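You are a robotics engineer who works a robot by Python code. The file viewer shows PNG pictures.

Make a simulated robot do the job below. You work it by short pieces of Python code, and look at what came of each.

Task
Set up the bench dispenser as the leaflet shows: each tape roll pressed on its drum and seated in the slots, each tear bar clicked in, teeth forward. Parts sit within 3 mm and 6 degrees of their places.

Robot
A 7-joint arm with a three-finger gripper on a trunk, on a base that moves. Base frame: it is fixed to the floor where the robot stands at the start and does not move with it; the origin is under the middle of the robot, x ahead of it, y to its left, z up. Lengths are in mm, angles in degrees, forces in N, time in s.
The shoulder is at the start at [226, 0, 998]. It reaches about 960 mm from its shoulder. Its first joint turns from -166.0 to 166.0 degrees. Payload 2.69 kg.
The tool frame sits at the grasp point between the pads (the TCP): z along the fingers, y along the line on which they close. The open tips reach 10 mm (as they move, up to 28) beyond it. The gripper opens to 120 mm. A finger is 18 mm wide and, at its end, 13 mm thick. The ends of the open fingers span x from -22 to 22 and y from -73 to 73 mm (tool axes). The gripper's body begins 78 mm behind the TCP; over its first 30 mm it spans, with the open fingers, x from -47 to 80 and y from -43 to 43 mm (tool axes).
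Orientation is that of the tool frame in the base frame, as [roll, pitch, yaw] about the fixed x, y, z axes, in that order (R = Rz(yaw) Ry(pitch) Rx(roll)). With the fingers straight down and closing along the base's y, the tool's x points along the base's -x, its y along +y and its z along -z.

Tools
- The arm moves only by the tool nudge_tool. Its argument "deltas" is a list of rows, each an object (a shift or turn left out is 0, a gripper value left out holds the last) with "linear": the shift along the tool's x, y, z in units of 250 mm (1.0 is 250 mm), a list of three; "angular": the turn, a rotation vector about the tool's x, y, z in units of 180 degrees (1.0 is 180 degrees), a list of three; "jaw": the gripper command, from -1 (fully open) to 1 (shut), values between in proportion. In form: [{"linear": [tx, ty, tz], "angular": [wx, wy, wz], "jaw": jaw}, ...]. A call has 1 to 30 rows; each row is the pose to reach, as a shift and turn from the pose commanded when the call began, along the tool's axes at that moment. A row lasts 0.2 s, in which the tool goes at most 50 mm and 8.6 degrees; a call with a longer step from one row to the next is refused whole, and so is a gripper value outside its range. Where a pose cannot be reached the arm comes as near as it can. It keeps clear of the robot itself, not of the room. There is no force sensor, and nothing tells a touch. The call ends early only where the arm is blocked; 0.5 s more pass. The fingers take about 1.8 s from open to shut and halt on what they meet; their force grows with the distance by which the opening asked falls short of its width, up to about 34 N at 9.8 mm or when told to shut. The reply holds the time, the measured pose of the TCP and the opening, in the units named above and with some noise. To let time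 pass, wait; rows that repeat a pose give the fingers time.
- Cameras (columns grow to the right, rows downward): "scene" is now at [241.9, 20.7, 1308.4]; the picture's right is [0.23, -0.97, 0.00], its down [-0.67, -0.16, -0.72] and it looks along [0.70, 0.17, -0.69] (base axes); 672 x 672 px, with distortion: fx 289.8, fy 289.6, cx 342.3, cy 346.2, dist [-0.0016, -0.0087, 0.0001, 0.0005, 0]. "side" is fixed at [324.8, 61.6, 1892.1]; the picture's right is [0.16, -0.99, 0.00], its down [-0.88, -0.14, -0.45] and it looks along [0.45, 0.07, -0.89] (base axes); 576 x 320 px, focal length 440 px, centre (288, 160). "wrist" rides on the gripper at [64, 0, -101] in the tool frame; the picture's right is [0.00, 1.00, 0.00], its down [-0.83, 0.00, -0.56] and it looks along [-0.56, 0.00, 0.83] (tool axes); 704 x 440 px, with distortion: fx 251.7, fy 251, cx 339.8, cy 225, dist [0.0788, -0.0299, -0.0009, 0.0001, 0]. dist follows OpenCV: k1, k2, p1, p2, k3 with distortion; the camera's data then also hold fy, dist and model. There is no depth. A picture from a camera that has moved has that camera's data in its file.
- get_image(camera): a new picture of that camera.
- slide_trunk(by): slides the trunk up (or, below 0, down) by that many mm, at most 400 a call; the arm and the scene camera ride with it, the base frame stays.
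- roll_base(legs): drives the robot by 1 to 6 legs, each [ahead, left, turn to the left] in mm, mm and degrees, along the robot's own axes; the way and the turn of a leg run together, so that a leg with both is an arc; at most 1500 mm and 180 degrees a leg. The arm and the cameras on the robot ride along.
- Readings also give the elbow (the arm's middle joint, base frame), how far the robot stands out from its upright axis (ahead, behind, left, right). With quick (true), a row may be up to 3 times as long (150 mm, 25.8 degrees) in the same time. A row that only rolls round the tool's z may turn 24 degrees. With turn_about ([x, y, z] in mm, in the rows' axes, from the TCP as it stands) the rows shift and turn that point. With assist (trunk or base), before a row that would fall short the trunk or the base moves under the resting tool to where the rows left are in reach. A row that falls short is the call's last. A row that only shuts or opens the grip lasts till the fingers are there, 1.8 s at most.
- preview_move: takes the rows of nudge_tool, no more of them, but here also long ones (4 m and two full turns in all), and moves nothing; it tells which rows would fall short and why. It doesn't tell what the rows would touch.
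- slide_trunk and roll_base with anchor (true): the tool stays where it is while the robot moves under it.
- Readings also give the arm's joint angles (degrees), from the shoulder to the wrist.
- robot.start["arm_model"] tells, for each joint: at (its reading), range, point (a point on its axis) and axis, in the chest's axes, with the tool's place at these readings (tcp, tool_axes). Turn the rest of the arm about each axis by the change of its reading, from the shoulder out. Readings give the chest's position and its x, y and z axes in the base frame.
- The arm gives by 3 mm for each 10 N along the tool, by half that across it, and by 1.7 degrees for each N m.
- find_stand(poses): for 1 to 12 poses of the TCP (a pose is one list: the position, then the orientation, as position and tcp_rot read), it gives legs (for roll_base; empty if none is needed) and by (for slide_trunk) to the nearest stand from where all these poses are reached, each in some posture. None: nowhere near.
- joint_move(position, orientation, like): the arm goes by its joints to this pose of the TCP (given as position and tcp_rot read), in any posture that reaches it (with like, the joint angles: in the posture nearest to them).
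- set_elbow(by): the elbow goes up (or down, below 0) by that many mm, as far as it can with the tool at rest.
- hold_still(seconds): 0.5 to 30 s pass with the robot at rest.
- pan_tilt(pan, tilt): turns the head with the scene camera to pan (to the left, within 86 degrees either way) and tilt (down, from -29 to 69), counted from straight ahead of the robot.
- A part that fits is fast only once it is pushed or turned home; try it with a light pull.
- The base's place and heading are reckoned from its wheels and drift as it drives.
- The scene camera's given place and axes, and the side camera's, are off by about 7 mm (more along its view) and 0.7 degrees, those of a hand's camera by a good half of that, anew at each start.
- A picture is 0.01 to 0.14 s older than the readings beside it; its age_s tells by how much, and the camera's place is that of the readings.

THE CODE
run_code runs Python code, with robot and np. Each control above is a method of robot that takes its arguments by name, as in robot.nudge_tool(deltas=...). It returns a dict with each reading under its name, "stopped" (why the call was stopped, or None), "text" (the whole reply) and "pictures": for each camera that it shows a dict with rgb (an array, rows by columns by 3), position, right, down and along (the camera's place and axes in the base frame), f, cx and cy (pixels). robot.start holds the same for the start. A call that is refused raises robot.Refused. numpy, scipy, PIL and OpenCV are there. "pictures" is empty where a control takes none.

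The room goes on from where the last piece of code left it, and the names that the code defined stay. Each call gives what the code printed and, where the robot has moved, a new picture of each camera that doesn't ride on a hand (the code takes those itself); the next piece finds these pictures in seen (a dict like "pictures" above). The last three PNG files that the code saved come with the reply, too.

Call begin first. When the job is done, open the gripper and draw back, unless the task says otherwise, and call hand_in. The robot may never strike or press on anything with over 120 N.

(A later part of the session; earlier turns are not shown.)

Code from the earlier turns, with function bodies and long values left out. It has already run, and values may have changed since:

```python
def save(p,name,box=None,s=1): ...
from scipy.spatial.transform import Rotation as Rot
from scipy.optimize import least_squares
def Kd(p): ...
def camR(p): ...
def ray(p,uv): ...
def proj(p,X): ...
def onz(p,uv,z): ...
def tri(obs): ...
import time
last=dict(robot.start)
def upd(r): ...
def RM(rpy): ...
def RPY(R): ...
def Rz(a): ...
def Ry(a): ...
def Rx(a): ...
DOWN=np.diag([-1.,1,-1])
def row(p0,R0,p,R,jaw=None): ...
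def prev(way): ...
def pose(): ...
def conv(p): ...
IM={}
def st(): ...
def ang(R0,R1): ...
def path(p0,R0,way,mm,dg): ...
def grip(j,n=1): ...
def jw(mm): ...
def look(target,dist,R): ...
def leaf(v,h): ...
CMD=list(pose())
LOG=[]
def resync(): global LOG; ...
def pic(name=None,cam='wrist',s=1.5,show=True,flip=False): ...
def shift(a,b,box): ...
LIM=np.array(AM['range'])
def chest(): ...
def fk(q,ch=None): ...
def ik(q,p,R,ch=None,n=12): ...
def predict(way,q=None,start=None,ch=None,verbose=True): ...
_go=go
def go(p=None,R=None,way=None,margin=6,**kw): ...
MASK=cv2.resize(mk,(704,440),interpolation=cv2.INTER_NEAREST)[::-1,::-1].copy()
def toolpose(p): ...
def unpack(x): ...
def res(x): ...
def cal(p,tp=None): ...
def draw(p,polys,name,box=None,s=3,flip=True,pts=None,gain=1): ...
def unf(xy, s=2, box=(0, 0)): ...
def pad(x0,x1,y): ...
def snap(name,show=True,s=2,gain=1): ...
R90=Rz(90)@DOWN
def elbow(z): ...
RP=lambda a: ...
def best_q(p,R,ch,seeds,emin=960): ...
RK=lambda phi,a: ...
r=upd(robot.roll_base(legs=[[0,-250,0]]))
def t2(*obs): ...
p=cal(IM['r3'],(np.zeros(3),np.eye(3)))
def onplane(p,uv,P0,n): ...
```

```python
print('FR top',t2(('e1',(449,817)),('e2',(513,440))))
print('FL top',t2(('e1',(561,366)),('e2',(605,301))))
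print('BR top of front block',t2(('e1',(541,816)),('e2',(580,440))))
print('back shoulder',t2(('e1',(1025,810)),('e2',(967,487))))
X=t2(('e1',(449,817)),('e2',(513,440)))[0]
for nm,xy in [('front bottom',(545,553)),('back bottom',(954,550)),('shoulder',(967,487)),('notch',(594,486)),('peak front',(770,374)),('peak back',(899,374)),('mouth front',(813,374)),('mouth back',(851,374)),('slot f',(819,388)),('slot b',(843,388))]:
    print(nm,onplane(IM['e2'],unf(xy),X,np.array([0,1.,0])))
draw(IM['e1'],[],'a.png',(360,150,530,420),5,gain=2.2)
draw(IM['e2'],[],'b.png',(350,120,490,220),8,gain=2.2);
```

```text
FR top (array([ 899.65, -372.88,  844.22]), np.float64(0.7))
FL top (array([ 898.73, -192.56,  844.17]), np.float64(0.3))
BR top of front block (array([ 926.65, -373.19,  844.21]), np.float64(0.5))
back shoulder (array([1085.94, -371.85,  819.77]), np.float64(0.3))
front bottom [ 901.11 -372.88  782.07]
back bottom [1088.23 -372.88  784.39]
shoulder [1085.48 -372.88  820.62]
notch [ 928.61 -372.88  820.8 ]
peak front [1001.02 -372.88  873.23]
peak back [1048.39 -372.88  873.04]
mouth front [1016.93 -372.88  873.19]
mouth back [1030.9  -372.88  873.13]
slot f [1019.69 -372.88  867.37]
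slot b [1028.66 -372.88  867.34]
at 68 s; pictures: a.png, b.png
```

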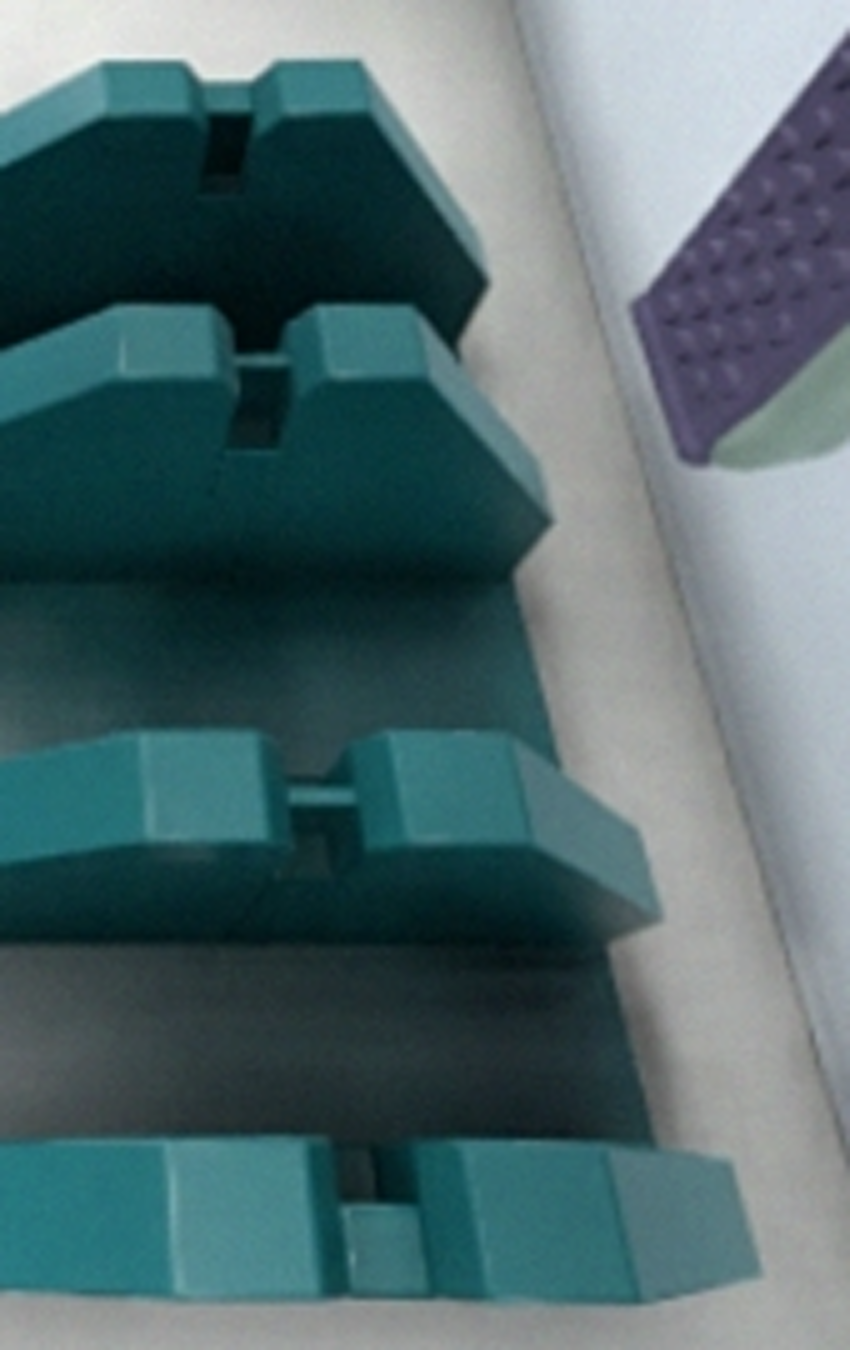

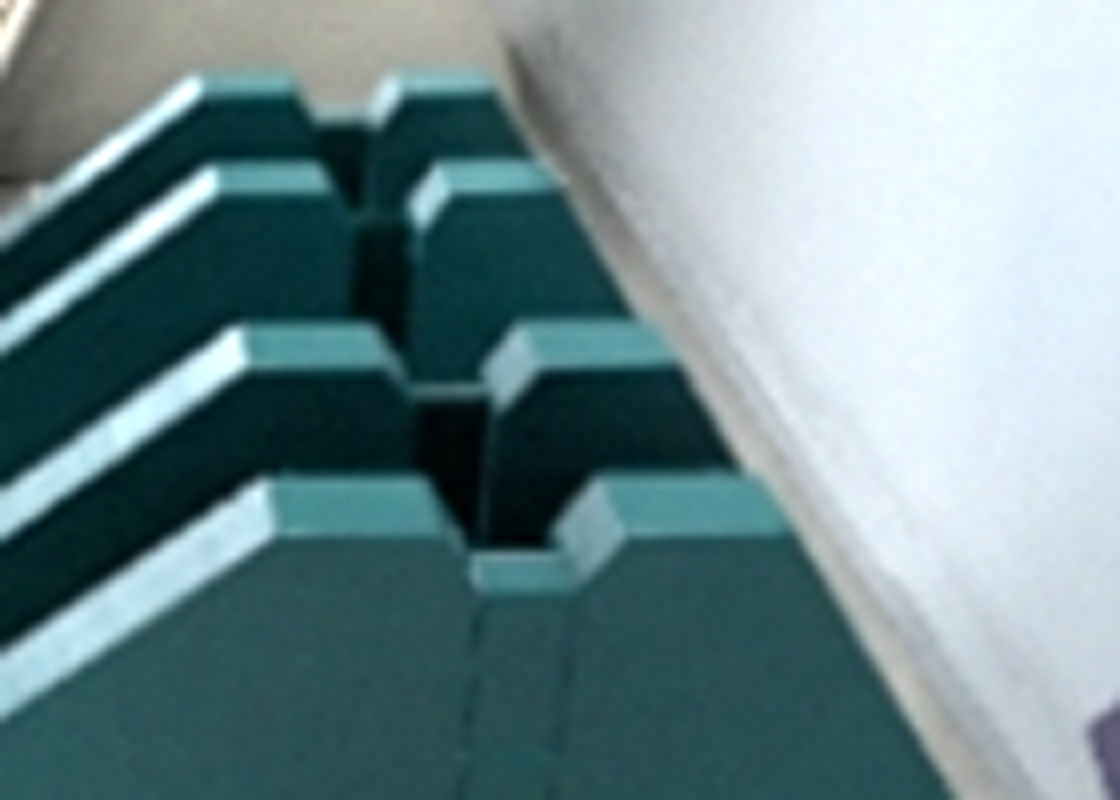

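```python
from scipy.ndimage import map_coordinates,gaussian_filter
def circ(c,r,n=(0,0,1),N=72,a0=0,a1=360):
    n=np.array(n,float);n/=np.linalg.norm(n)
    e1=np.cross([0,1,0],n) if abs(n[1])<0.9 else np.array([1.,0,0])-n*n[0]; e1/=np.linalg.norm(e1);e2=np.cross(n,e1)
    t=np.radians(np.linspace(a0,a1,N))
    return np.array(c,float)+r*(np.cos(t)[:,None]*e1+np.sin(t)[:,None]*e2)
def seg(a,b,N=12,cut=0.1): return np.array(a,float)+np.linspace(cut,1-cut,N)[:,None]*(np.array(b,float)-a)
def edges(p,P3,rng,mask=None,thr=2.5):
    if 'sm' not in p: p['sm']=gaussian_filter(np.sqrt(p['rgb'].astype(float))*16,(0.6,0.6,0))
    uv=proj(p,P3); tg=np.gradient(uv,axis=0); tg/=np.linalg.norm(tg,axis=1)[:,None]+1e-9; nn=np.c_[-tg[:,1],tg[:,0]]
    ss=np.arange(-rng-0.5,rng+0.51,0.25)
    pr=0
    for o in(-1,0,1):
        q=uv[:,None]+ss[None,:,None]*nn[:,None]+o*tg[:,None]
        pr=pr+np.stack([map_coordinates(p['sm'][...,c],[q[...,1],q[...,0]],order=1,mode='nearest') for c in range(3)],-1)/3
    g=np.linalg.norm(pr[:,4:]-pr[:,:-4],axis=2); s2=ss[2:-2]
    gw=g*np.exp(-0.5*(s2/(rng*1.2))**2)
    k=gw.argmax(1); ok=(k>0)&(k<len(s2)-1)&(g.max(1)>thr)
    w=np.clip(g-0.75*g[np.arange(len(k)),k][:,None],0,None)*(np.abs(s2[None]-s2[k][:,None])<=1.0)
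    d=(w*s2).sum(1)/(w.sum(1)+1e-9)
    e=uv+d[:,None]*nn
    H,Wd=p['rgb'].shape[:2]
    ok&=(e[:,0]>2)&(e[:,0]<Wd-3)&(e[:,1]>2)&(e[:,1]<H-3)&((P3-p['position'])@p['along']>20)
    m=p.get('mask',MASK) if mask is None else mask
    ok&=m[np.clip(e[:,1].astype(int),0,H-1),np.clip(e[:,0].astype(int),0,Wd-1)]>0
    return e,nn,ok
def fit(model,x0,views,rngs=(6,4,2.5,2,1.5),prior=None,show=True):
    # model(x,view)-> list of point arrays
    x=np.array(x0,float)
    for rg in rngs:
        E=[[edges(p,c,rg) for c in model(x,p)] for p in views]
        def f(x):
            o=[]
            for p,Ep in zip(views,E):
                for c,(e,nn,ok) in zip(model(x,p),Ep):
                    o.append((((proj(p,c)-e)*nn).sum(1))[ok])
            if prior is not None: o.append((x-np.array(x0,float))/np.array(prior))
            return np.concatenate(o)
        s=least_squares(f,x,loss='cauchy',f_scale=max(0.3,rg/6),x_scale=1.0,diff_step=None); x=s.x
    if show: print('fit',x,'n',len(s.fun),'med',np.round(np.median(np.abs(s.fun)),2))
    fit.pts=[np.vstack([e[ok] for e,nn,ok in Ep]) for Ep in E]
    return x
def rollm(x,p): return [circ([x[0],x[1],x[2]],x[3]),circ([x[0],x[1],x[2]],x[4]),circ([x[0],x[1],x[2]],x[5])]
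for n,xy,z in [('r1',(709,586),815),('r2',(611,650),803),('r3',(628,620),827)]: print(onz(IM[n],unf(xy),z))
c=onz(IM['r1'],unf((709,573)),815)
xr=fit(rollm,[c[0],c[1],815,52.5,41,38.1],[IM['r1'],IM['r2'],IM['m3']],rngs=(3,3,2,1.5,1.5))
a=draw(IM['r1'],rollm(xr,0),'a.png',(260,200,450,400),5,pts=fit.pts[0])
c=onz(IM['r2'],unf((615,637)),803)
xy_=fit(rollm,[c[0],c[1],803,56,41,38.1],[IM['r2'],IM['r3'],IM['m2']],rngs=(3,3,2,1.5,1.5))
a=draw(IM['r2'],rollm(xy_,0),'b.png',(210,230,410,440),5,pts=fit.pts[0])
def drumm(x,p): return [circ([x[0],x[1],x[2]],x[3]),circ([x[0],x[1],x[2]],x[4])]
xd=fit(drumm,[858,135.3,831,37.5,34.5],[IM['m1'],IM['l1'],IM['l2'],IM['r3']],rngs=(3,3,2,1.5,1.5))
a=draw(IM['m1'],drumm(xd,0)+[circ([xd[0],xd[1],791],42.5),circ([xd[0],xd[1],838],4)],'c.png',(300,220,440,370),7,gain=2.5)
```

```text
[642.45 329.75 815.  ]
[638.91 169.09 803.  ]
[724.23 -11.79 827.  ]
fit [642.46 335.2  816.34  51.76  40.94  37.71] n 585 med 0.32
fit [639.75 174.61 802.27  55.28  41.19  38.05] n 438 med 0.28
fit [858.46 135.75 830.94  36.23  34.03] n 422 med 0.39
at 68 s; pictures: a.png, b.png, c.png
```

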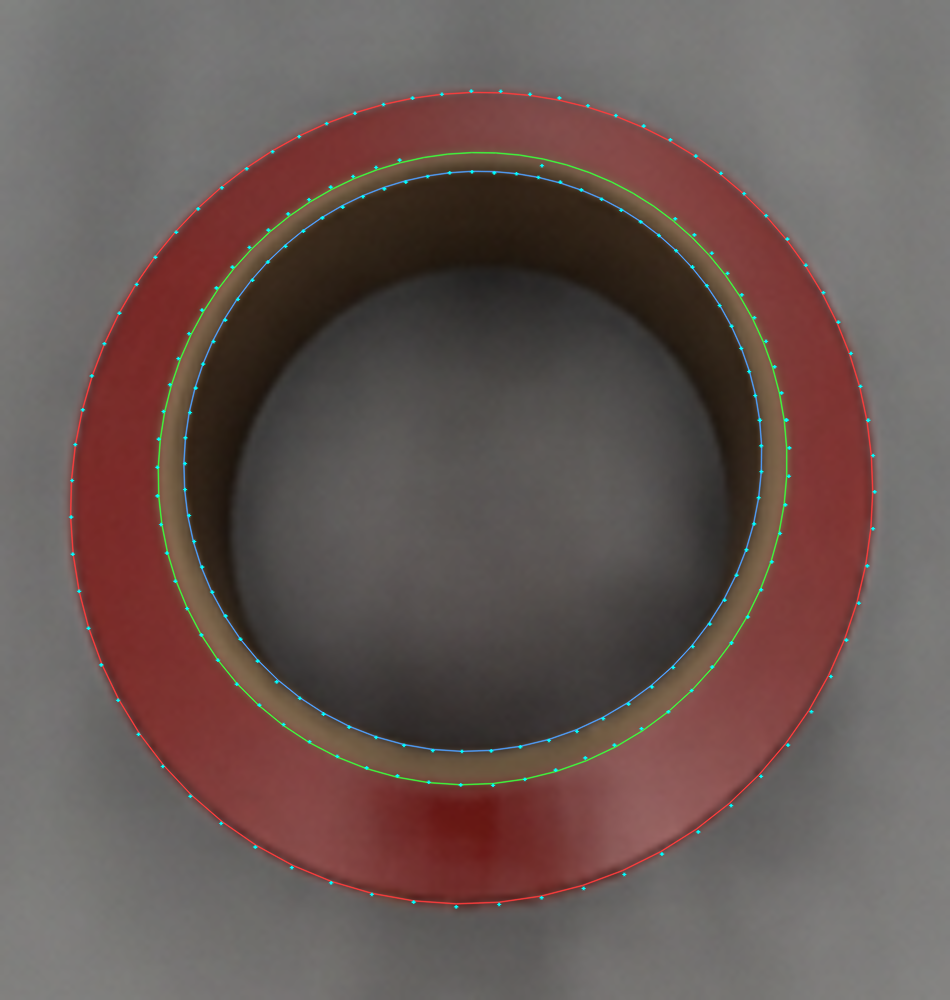

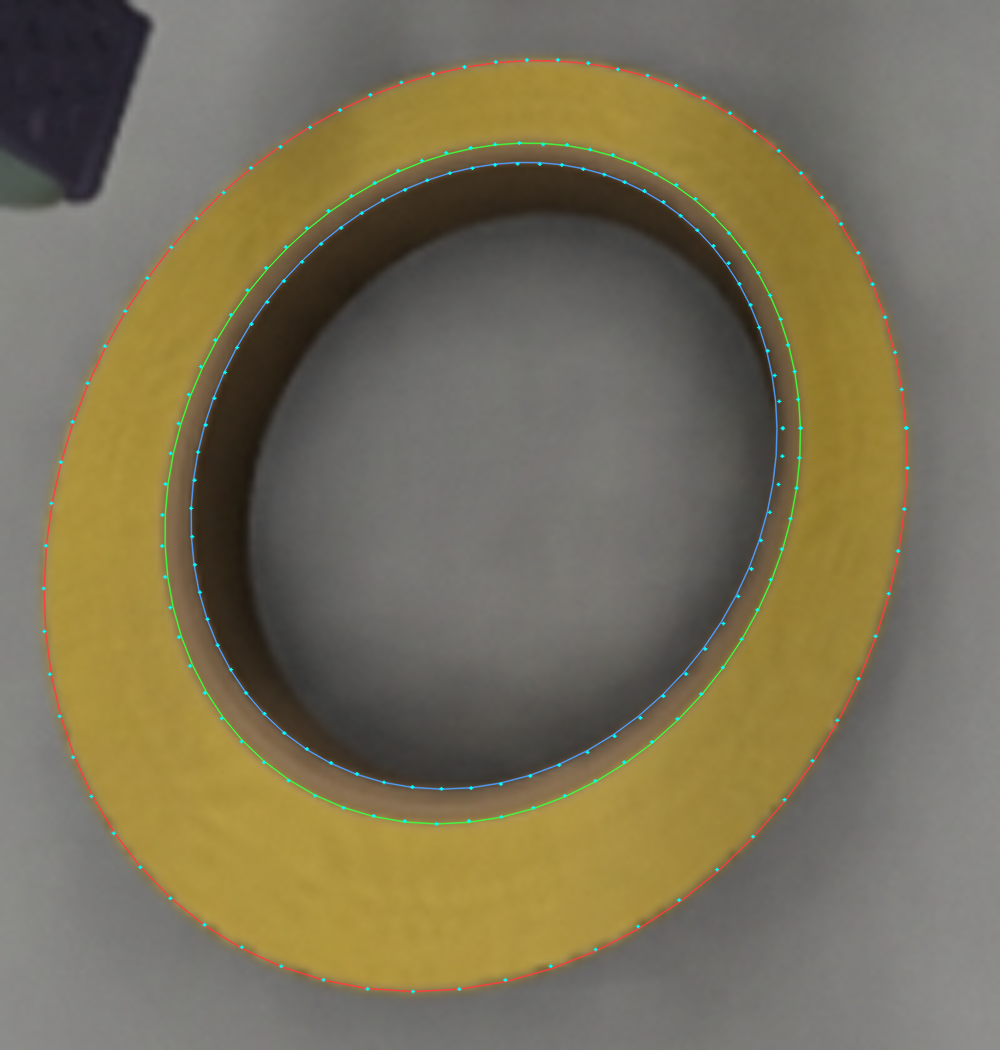

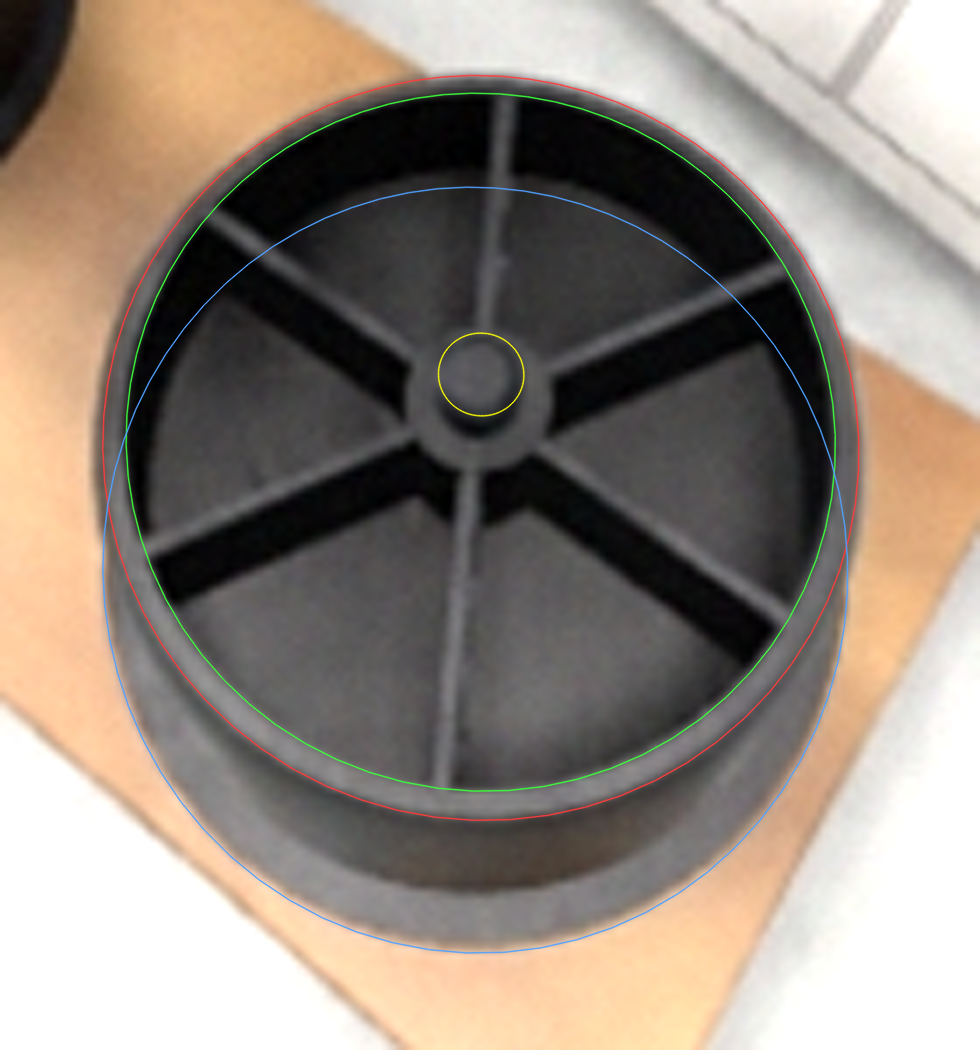

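```python
for n,xy in [('e1',(1085,860)),('e1',(1000,560)),('e1',(930,320)),('e2',(1225,860)),('e2',(1050,590))]: print(onz(IM[n],unf(xy),779))
def RF(a,b=0): return Ry(-b)@Rx(a)@Rz(270)@DOWN   # flipped placing pose; b leans toward the robot
print(RF(35))
W1=[([980,-420,960],RP(10)),([960,-300,965],R90),([960,-283,965],Rz(180)@DOWN),([975,-283,965],Rz(270)@DOWN),([1000,-283,940],RF(35))]
print(predict(W1))
```

```text
[1122.4  -388.46  779.  ]
[1126.75 -270.36  779.  ]
[1129.77  -92.83  779.  ]
[1119.93 -481.72  779.  ]
[1122.66 -390.04  779.  ]
[[ 0.    1.    0.  ]
 [ 0.82 -0.    0.57]
 [ 0.57 -0.   -0.82]]
  q [-18. 111.  91.  73.  75. 103.  34.] elbow [ 755. -181. 1150.]
  q [-41. 108.  83.  88.  72.  98.  41.] elbow [ 703.  -52. 1142.]
  q [-43. 117.  91.  88.  63.  90. -45.] elbow [ 682.  -52. 1185.]
  q [ -40.  126.  104.   84.   53.   82. -128.] elbow [ 674.  -85. 1228.]
  q [ -15.  125.  123.   76.   71.   98. -135.] elbow [ 726. -197. 1215.]
(np.float64(-3.361380597452211), 2, np.float64(1131.9425400873517), array([ -15.14,  125.1 ,  123.28,   75.82,   70.75,   97.63, -135.15]))
at 68 s; pictures: none, as the robot has not moved
```

```python
def marg(q): return np.minimum(q-LIM[:,0],LIM[:,1]-q).min()
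def swivels(q,ch=None,step=5,n=9,emin=1000):
    p,R,pts,_=fk(q,ch); out=[(np.array(q,float),pts[3][2])]
    for sg in (1,-1):
        qq=np.array(q,float);ze=pts[3][2];dz0=None
        for k in range(n):
            t,Rt,ps,axs=fk(qq,ch)
            J=np.vstack([np.cross(axs,t-ps).T/300,axs.T]); nv=np.linalg.svd(J)[2][-1]
            if k==0: pv=nv*sg
            if nv@pv<0: nv=-nv
            pv=nv; qq,e=ik(qq+nv*step,p,R,ch,n=3); z=fk(qq,ch)[2][3][2]
            if dz0 is None: dz0=z-ze
            if (z-ze)*dz0<=0 or marg(qq)<min(3,marg(q)): break
            ze=z
            if z>=emin: out.append((qq.copy(),z))
    return out
def score(q,chunk):
    m=1e9;ez=1e9
    for p,R in chunk:
        q,e=ik(q,p,R,n=4); m=min(m,marg(q) if e<0.01 else -99); ez=min(ez,fk(q)[2][3][2])
    return min(m,22)-max(0,1010-ez)/4,q,m,ez
def plan(q,chunk):
    s0=score(q,chunk); best=(s0[0]+2,None,s0)
    if s0[0]<14:
        for qq,z in swivels(q)[1:]:
            s=score(qq,chunk); v=s[0]-abs(z-fk(q)[2][3][2])/100
            if v>best[0]: best=(v,z,s)
    return best[1],best[2]
def travel(way,dry=False,mm=35,dg=7,N=8,jaw=None,q=None,start=None,minm=4):
    way=[(np.array(a,float),b) for a,b in way]; s=start or CMD
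    pts=path(s[0],s[1],way,mm,dg); chunks=[pts[i:i+N] for i in range(0,len(pts),N)]
    q=np.array(last['joint angles'] if q is None else q,float); worst=99;lo=1e9
    for c in chunks:
        z,s_=plan(q,c); q=s_[1]; worst=min(worst,s_[2]); lo=min(lo,s_[3])
        if dry: print('  ',None if z is None else round(z),np.round(q),round(s_[2]),round(s_[3]))
    if dry: return q
    if worst<minm or lo<960: raise RuntimeError(f'not moved: margin {worst:.0f} elbow {lo:.0f}')
    for c in chunks:
        q=np.array(last['joint angles'],float); z,s_=plan(q,c)
        if s_[2]<2 or s_[3]<950: raise RuntimeError(f'halted: margin {s_[2]:.0f} elbow {s_[3]:.0f}')
        if z is not None: upd(robot.set_elbow(by=float(z-fk(q)[2][3][2])))
        if not _go(way=c,mm=50,dg=8.5,jaw=jaw,quiet=True,log=False): return False
    return _go(hold=1,jaw=jaw)
t0=time.time();travel(W1,dry=True);print(time.time()-t0)
travel(W1); snap('e3',gain=1.6);
```

```text
None [-41. 109.  83.  88.  71.  97.  34.] 10 1132
   1118 [-42. 108.  82.  88.  72.  98. -21.] 14 1121
   1125 [-42. 109.  84.  87.  71.  97. -75.] 15 1127
   1119 [ -41.  108.   83.   85.   73.   98. -129.] 14 1121
   1163 [ -20.  117.  109.   76.   82.  107. -137.] 7 1166
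0.5937957763671875
err [ 0.62  1.1  -0.1 ] [-0.1   0.08  0.06] | t 79.4 pos [1000.62 -281.9   939.9 ] rpy [-179.9  -34.9   90. ] open 120.1 J [-21.2, 113.8, 104.4, 75.7, 86.0, 109.7, -137.4] elbow [ 747.66 -160.74 1161.2 ] chest [ 323.53 -248.98 1024.2 ]
at 79 s; pictures: scene, side, e3.png
```

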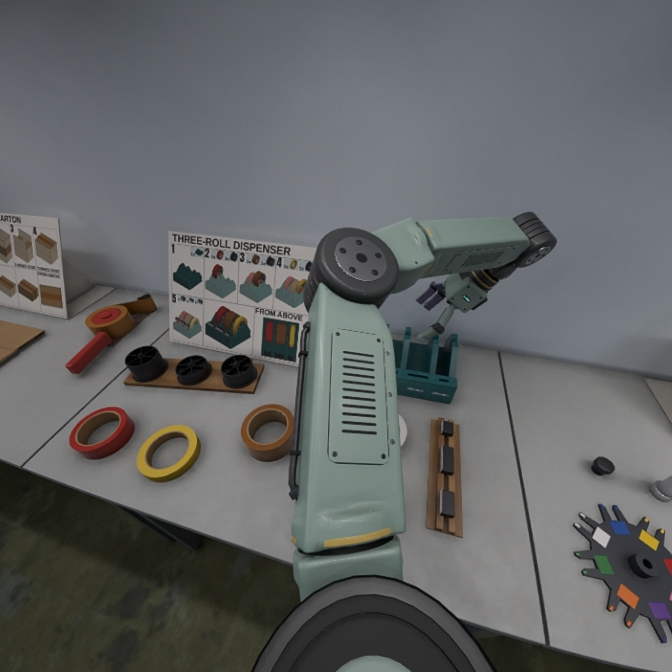

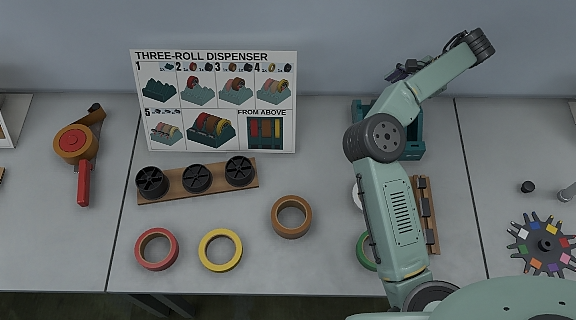

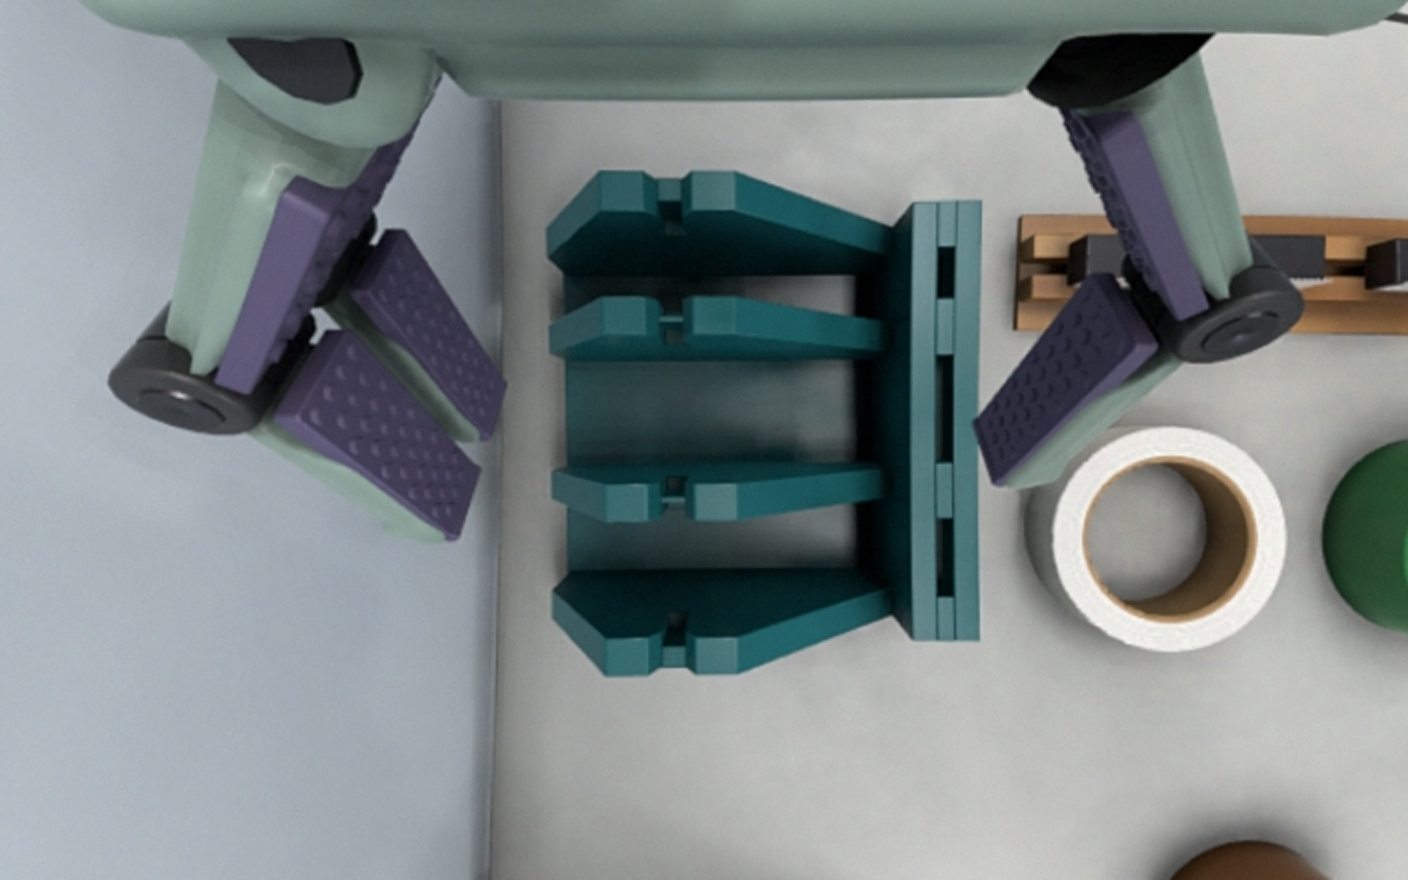

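```python
# dispenser frame: origin at the slot centre, mid-width, at wall-top height; x back, y left
def DT(x,P_): return np.array(P_,float)@Rz(x[3]).T+x[:3]
def dispm(x,p=None):
    f=x[4:12];hp,hm,uf,zf,ub=x[12:17];L=[]
    for i in range(4):
        a,b=f[2*i],f[2*i+1]
        for sg in(1,-1):
            for y in(a,b): L.append(seg([sg*hm,y,0],[sg*hp,y,0],6,0.2))
            L.append(seg([sg*hp,a,0],[sg*hp,b,0],5,0.25)); L.append(seg([sg*hm,a,0],[sg*hm,b,0],5,0.25))
    for y in(f[0],f[7]): L.append(seg([uf,y,zf],[ub,y,zf],8,0.15))
    for u in(uf,ub): L.append(seg([u,f[0],zf],[u,f[7],zf],25,0.05))
    return [DT(x,l) for l in L]
x0=np.array([1024.3,-283,873.2,0.3, 90,76,35,21,-32.5,-46.5,-76,-90, 23.7,7.3,-125,-29,-98])
pr=np.r_[5,5,5,3,[3]*8,2,2,3,3,3]
XD=fit(dispm,x0,[IM['e1'],IM['e2'],IM['e3']],rngs=(3,2,1.5,1.2,1.2),prior=pr)
print('faces',XD[4:12],np.diff(XD[4:12]))
draw(IM['e3'],dispm(XD),'a.png',(260,70,510,350),4,gain=1.8);
draw(IM['e1'],dispm(XD),'b.png',(210,150,530,420),4,gain=1.8);
```

```text
fit [1023.36 -282.46  873.59    0.29   90.7    77.     35.02   21.2   -32.49  -46.9   -76.24  -90.47   23.76    8.53 -124.64  -28.67  -96.93] n 716 med 0.26
faces [ 90.7   77.    35.02  21.2  -32.49 -46.9  -76.24 -90.47] [-13.7  -41.99 -13.81 -53.69 -14.41 -29.34 -14.22]
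at 79 s; pictures: a.png, b.png
```

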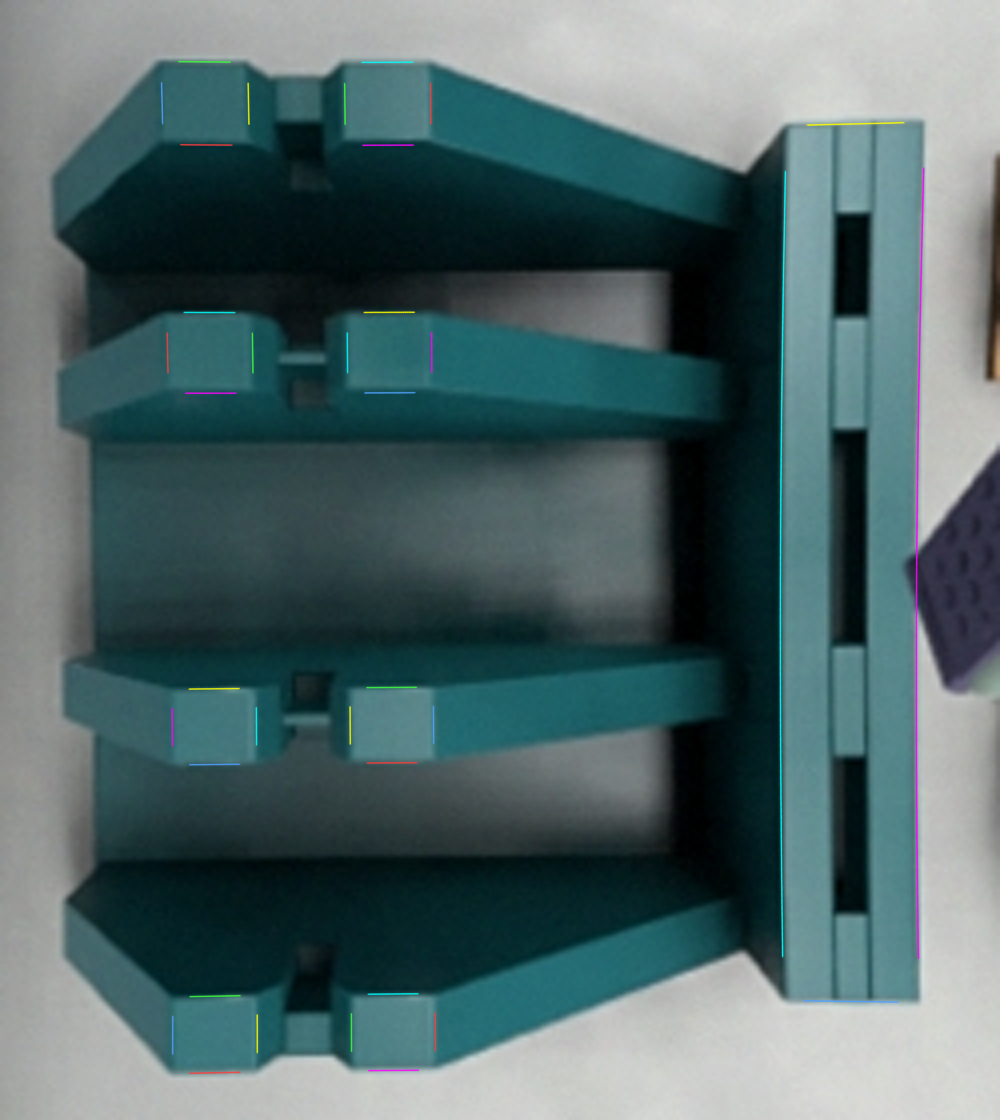

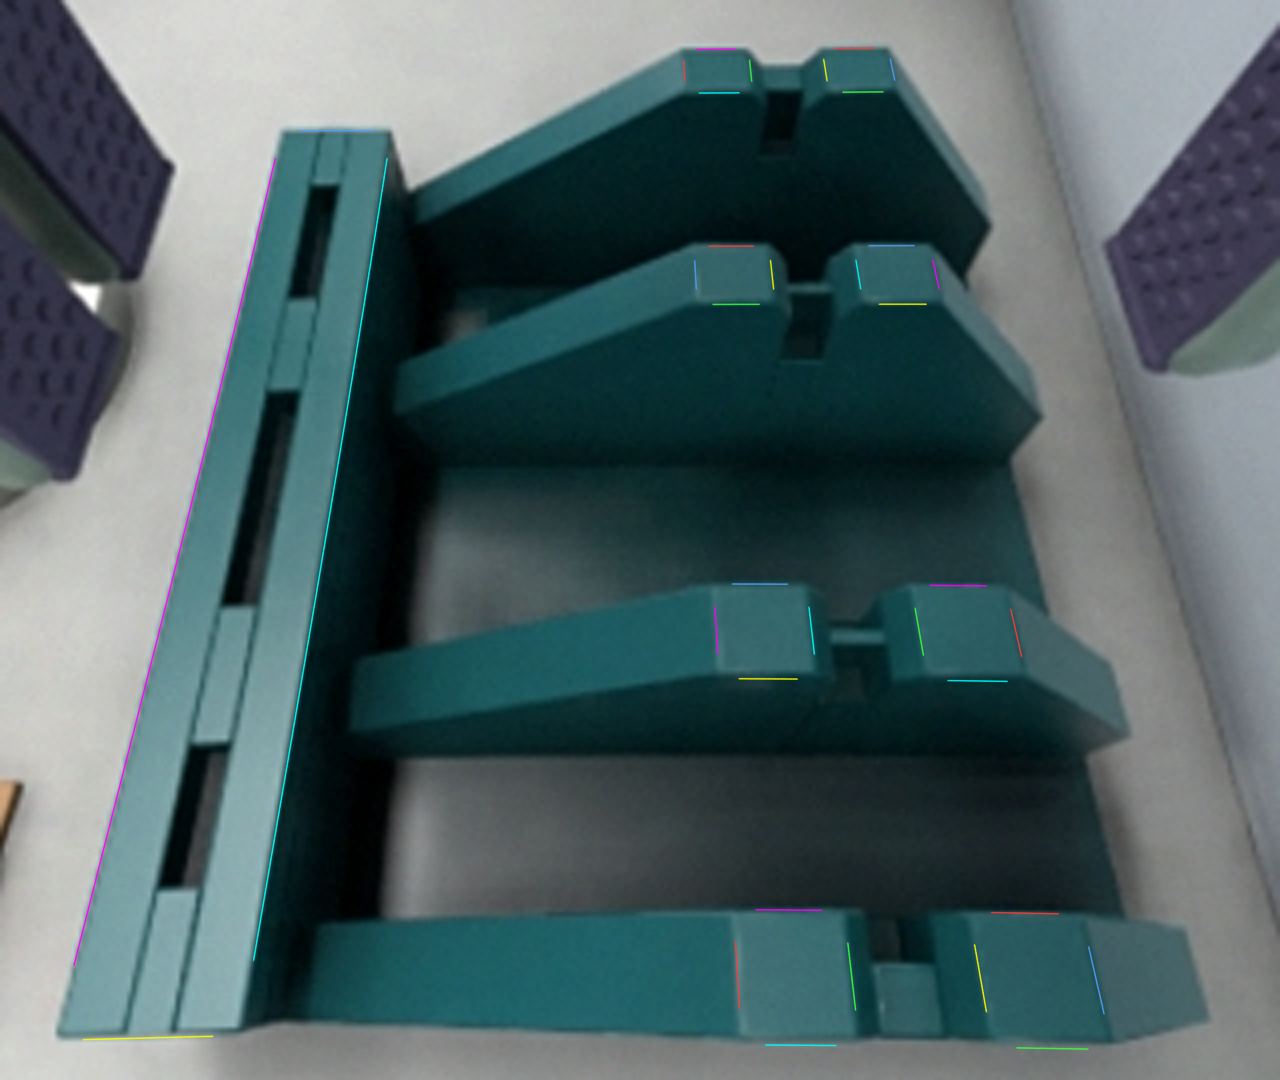

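```python
def Dinv(X,x=None):
    x=XD if x is None else x
    return (np.array(X)-x[:3])@Rz(x[3])
ey=Rz(XD[3])[:,1]
print('slot bottom',Dinv(onplane(IM['e1'],unf((803,360),4,(210,150)),DT(XD,[0,21.2,0]),ey)),Dinv(onplane(IM['e3'],unf((313,945),4,(260,70)),DT(XD,[0,77,0]),ey)))
for xy in [(836,213),(871,316),(833,431),(867,646),(833,757),(867,912)]: print(Dinv(onz(IM['e3'],unf(xy,4,(260,70)),XD[2]+XD[15])))
RV=lambda yaw: Rz(yaw)@DOWN
W2=[([960,-270,965],RV(270)),([850,-50,950],RV(190)),([850,135,900],RV(160))]
travel(W2); snap('g1',gain=1.6)
travel([([645,333,880],RV(160))]); snap('g2',gain=1.3);
```

```text
slot bottom [  0.57  21.2  -23.45] [  0.61  77.   -22.78]
[-107.4   -72.66  -28.67]
[-114.87  -51.66  -28.67]
[-107.55  -28.15  -28.67]
[-114.75   16.68  -28.67]
[-107.76   39.93  -28.67]
[-114.43   72.23  -28.67]
err [-0.65  0.5  -0.8 ] [-0.13 -0.06  0.2 ] | t 87.2 pos [849.35 135.5  899.2 ] rpy [179.9  -0.1 -19.8] open 120.1 J [-84.4, 98.4, 82.7, 83.1, 82.3, 98.1, 19.9] elbow [ 493.25  101.49 1077.  ] chest [ 323.66 -248.8  1021.8 ]
err [-2.35 -1.65  2.3 ] [-0.13 -0.06  0.2 ] | t 90.6 pos [642.65 331.35 882.3 ] rpy [179.9  -0.1 -19.8] open 120.1 J [-104.9, 96.3, 84.0, 70.5, 85.9, 97.8, 53.5] elbow [ 366.15  105.12 1065.5 ] chest [ 323.66 -248.8  1021.8 ]
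at 91 s; pictures: scene, side, g1.png, g2.png
```

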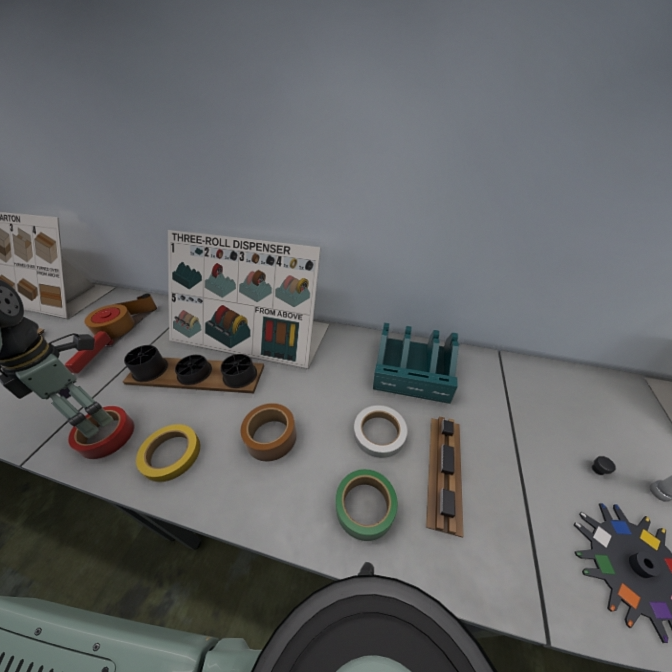

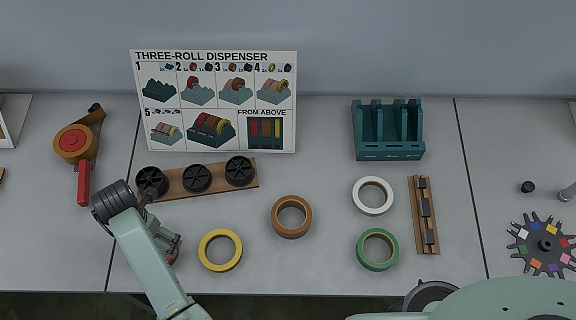

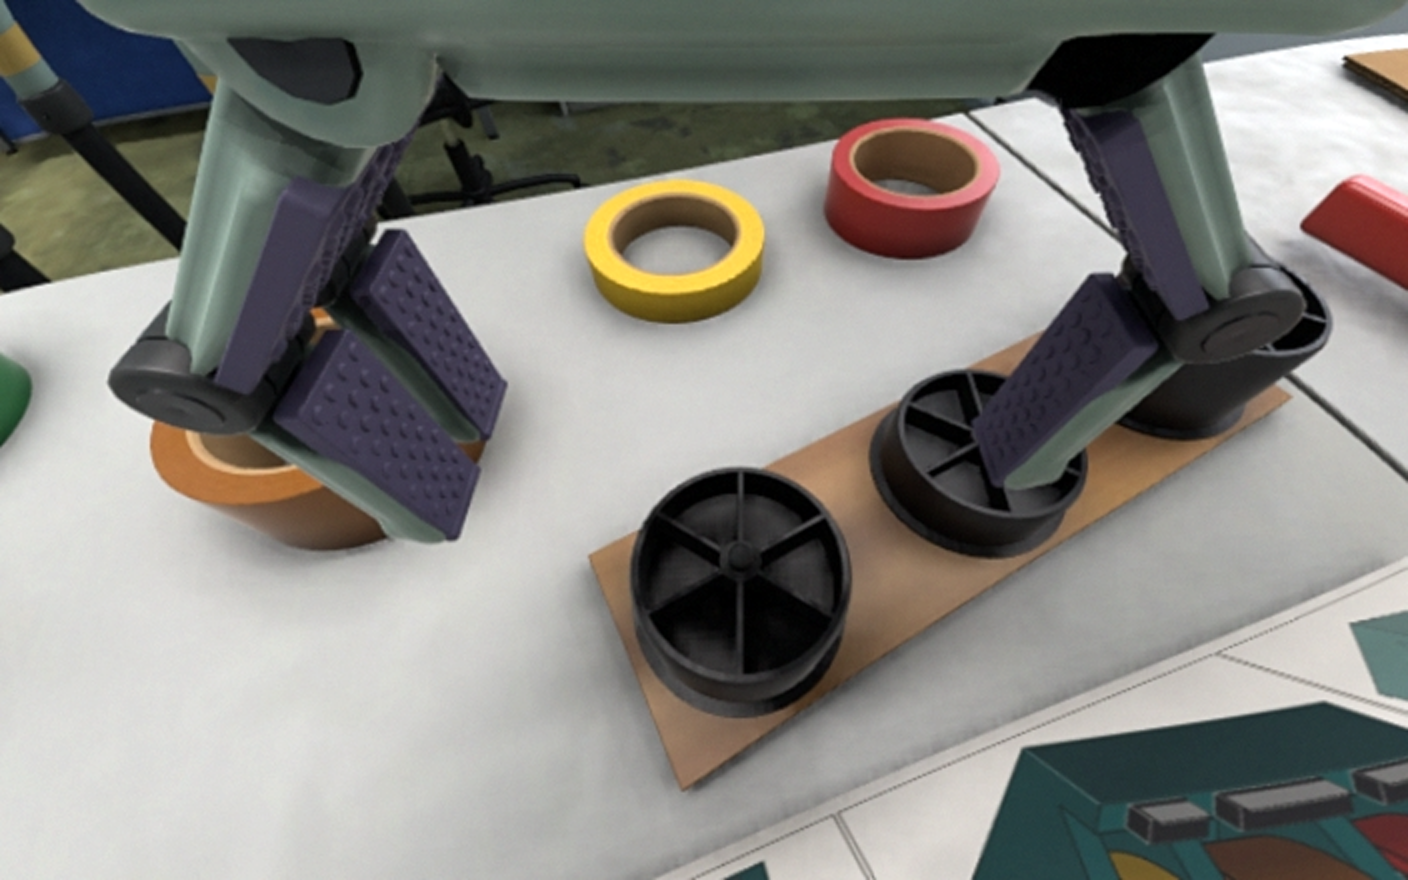

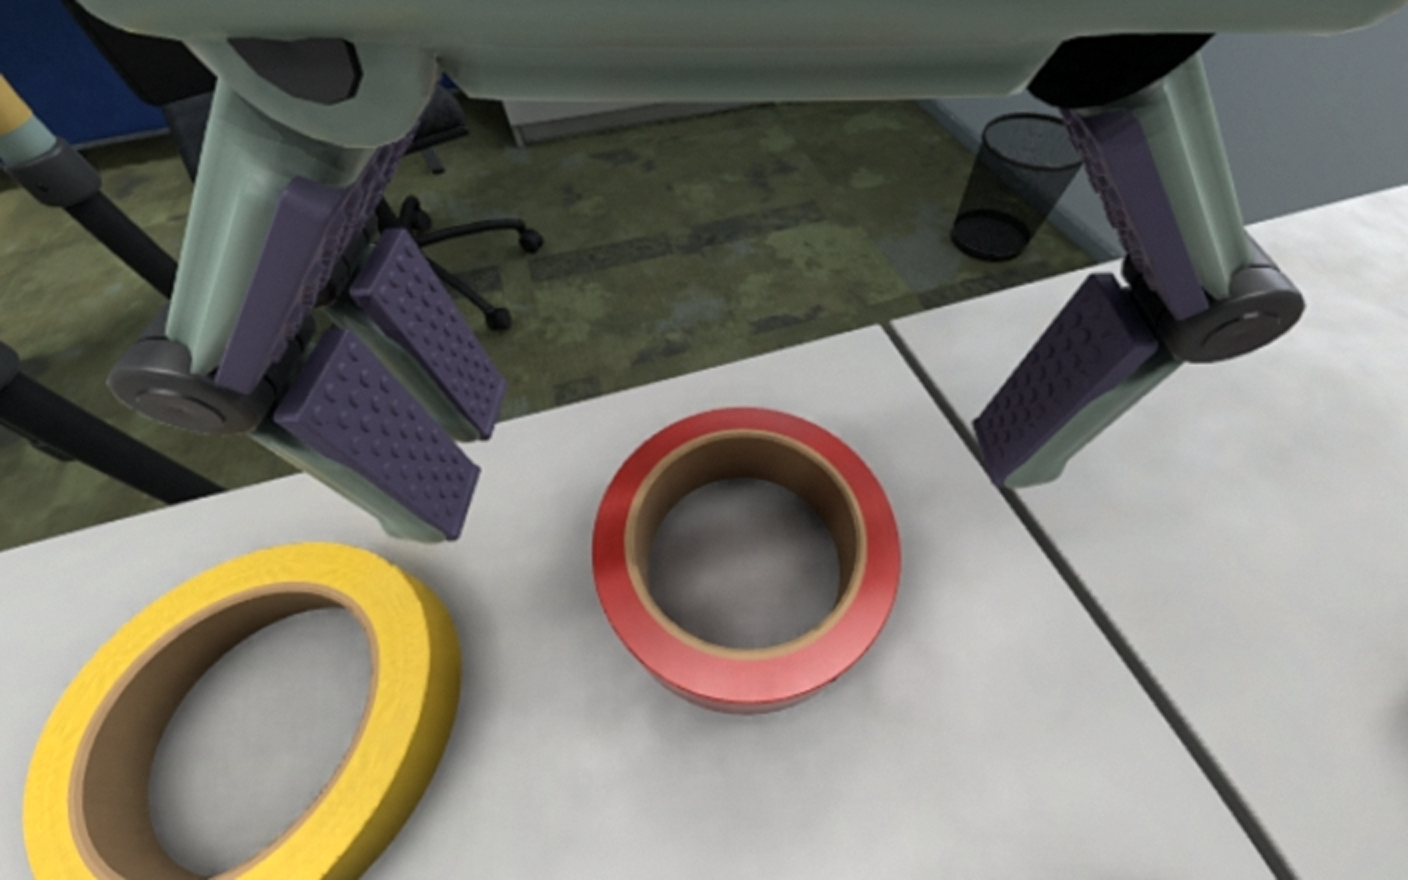

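```python
def recenter(n=12,show=True):
    global LOG
    L=LOG[-n:]; c=CMD[0].copy()
    def f(x):
        G=Rot.from_rotvec(np.radians(x[3:])).as_matrix(); o=[]
        for a,A,b,B in L:
            o+=[(G@(a-c)+c+x[:3]-b)/(0.7+np.linalg.norm(a-c)/400),np.degrees(Rot.from_matrix(G@A@B.T).as_rotvec())/0.15]
        return np.concatenate(o)
    s=least_squares(f,np.zeros(6));x=s.x;G=Rot.from_rotvec(np.radians(x[3:])).as_matrix()
    LOG=[(G@(a-c)+c+x[:3],G@A,b,B) for a,A,b,B in LOG]
    CMD[0]=c+x[:3];CMD[1]=G@CMD[1]
    if show: print('recenter',x,'n',len(L),'rms',np.std(s.fun))
recenter()
for a,A,b,B in LOG: print(a,b-a,np.degrees(Rot.from_matrix(B@A.T).as_rotvec()))
pr=[9,9,9,0.05,0.05,0.05]
xr=fit(rollm,[642.5,335,815.5,52,41.1,38],[IM['g2']],rngs=(5,3,2,1.5),prior=pr)
xr2=fit(rollm,[642.5,335,815.5,52,41.1,38],[IM['g2'],IM['g1']],rngs=(5,3,2,1.5))
xd=fit(drumm,[858,135.3,831,36.3,34.1],[IM['g1']],rngs=(5,3,2,1.5,1.5),prior=[9,9,9,0.05,0.05])
draw(IM['g1'],drumm(xd,0)+[circ([xd[0],xd[1],791],42.5),circ([xd[0],xd[1],838],4)],'c.png',(300,220,440,370),7,gain=2.5);
```

```text
recenter [-2.06 -1.14  1.54  0.    0.04  0.19] n 6 rms 0.583609310752193
[ 960.07 -283.08  961.31] [ 0.35  1.77 -0.21] [0.1  0.06 0.01]
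[ 985.12 -299.99  946.29] [-0.27  0.34 -2.19] [ 0.1  -0.04  0.01]
[ 985.58 -444.99  891.29] [1.02 0.38 1.21] [-0.   -0.04 -0.09]
[1000.06 -282.94  941.29] [ 0.56  1.04 -1.39] [-0.1   0.05 -0.14]
[848.62 134.55 901.4 ] [ 0.73  0.95 -2.2 ] [-0.13 -0.1   0.01]
[642.94 331.86 881.54] [-0.29 -0.51  0.76] [-0.13 -0.1   0.01]
fit [641.04 336.97 814.9   51.99  41.52  38.01] n 222 med 0.17
fit [641.57 336.78 815.01  52.23  38.05  38.05] n 425 med 0.18
fit [856.2  135.76 829.47  36.3   34.1 ] n 141 med 0.17
at 91 s; pictures: c.png
```

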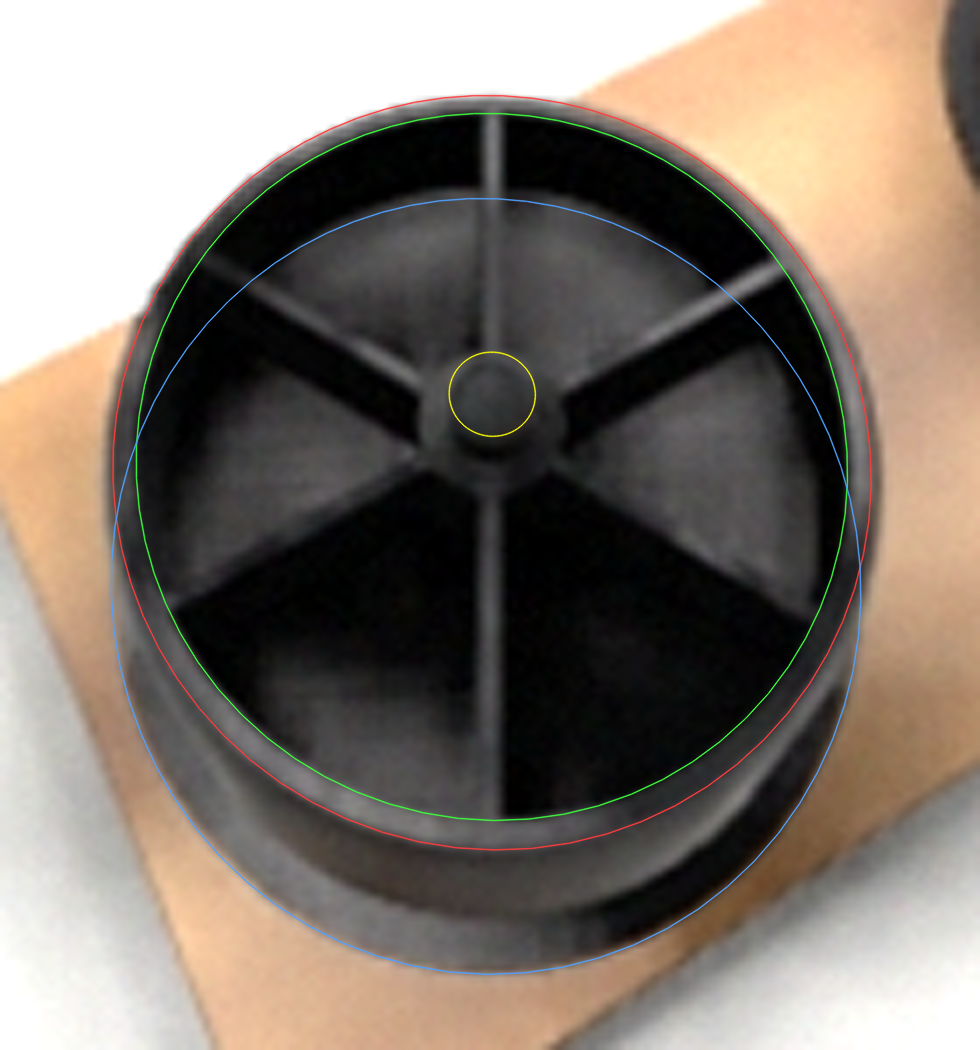

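```python
def intool(p,X): t,R=p['tool']; return R.T@(np.array(X)-t)
go([641.5,336.6,835],RV(160),hold=2); p=snap('g3',show=False)
xr=fit(rollm,[641.3,336.8,815,52,41.3,38],[p],rngs=(3,2,1.5),prior=pr); print('in tool',intool(p,xr[:3]),'world diff',xr[:3]-p['tool'][0])
d=xr[:3]-p['tool'][0]
go([CMD[0][0]+d[0],CMD[0][1]+d[1],804],mm=10,hold=2); p=snap('g4',gain=1.3)
xr=fit(rollm,xr,[p],rngs=(3,2,1.5),prior=pr); print('in tool',intool(p,xr[:3]))
```

```text
err [1.25 0.5  0.3 ] [-0.22 -0.03  0.2 ] | t 91.5 pos [642.75 337.1  835.3 ] rpy [179.8  -0.1 -19.8] open 120.1 J [-105.1, 92.9, 86.6, 70.8, 88.2, 94.3, 53.9] elbow [ 366.11  106.74 1043.4 ] chest [ 323.65 -248.89 1021.8 ]
fit [641.58 337.03 814.57  52.    41.47  38.  ] n 216 med 0.22
in tool [-2.06 -0.   20.32] world diff [ -1.96   0.64 -20.32]
err [ 1.74  0.81 -1.4 ] [-0.13 -0.06  0.2 ] | t 92.9 pos [641.28 338.04 802.6 ] rpy [179.9  -0.1 -19.8] open 120.1 J [-105.3, 90.6, 88.3, 71.1, 89.8, 91.8, 54.0] elbow [ 361.33  109.83 1026.5 ] chest [ 323.66 -248.8  1021.8 ]
fit [641.5  337.13 814.81  52.21  41.47  38.  ] n 200 med 0.4
in tool [  0.3    1.21 -11.9 ]
at 93 s; pictures: scene, side, g4.png
```

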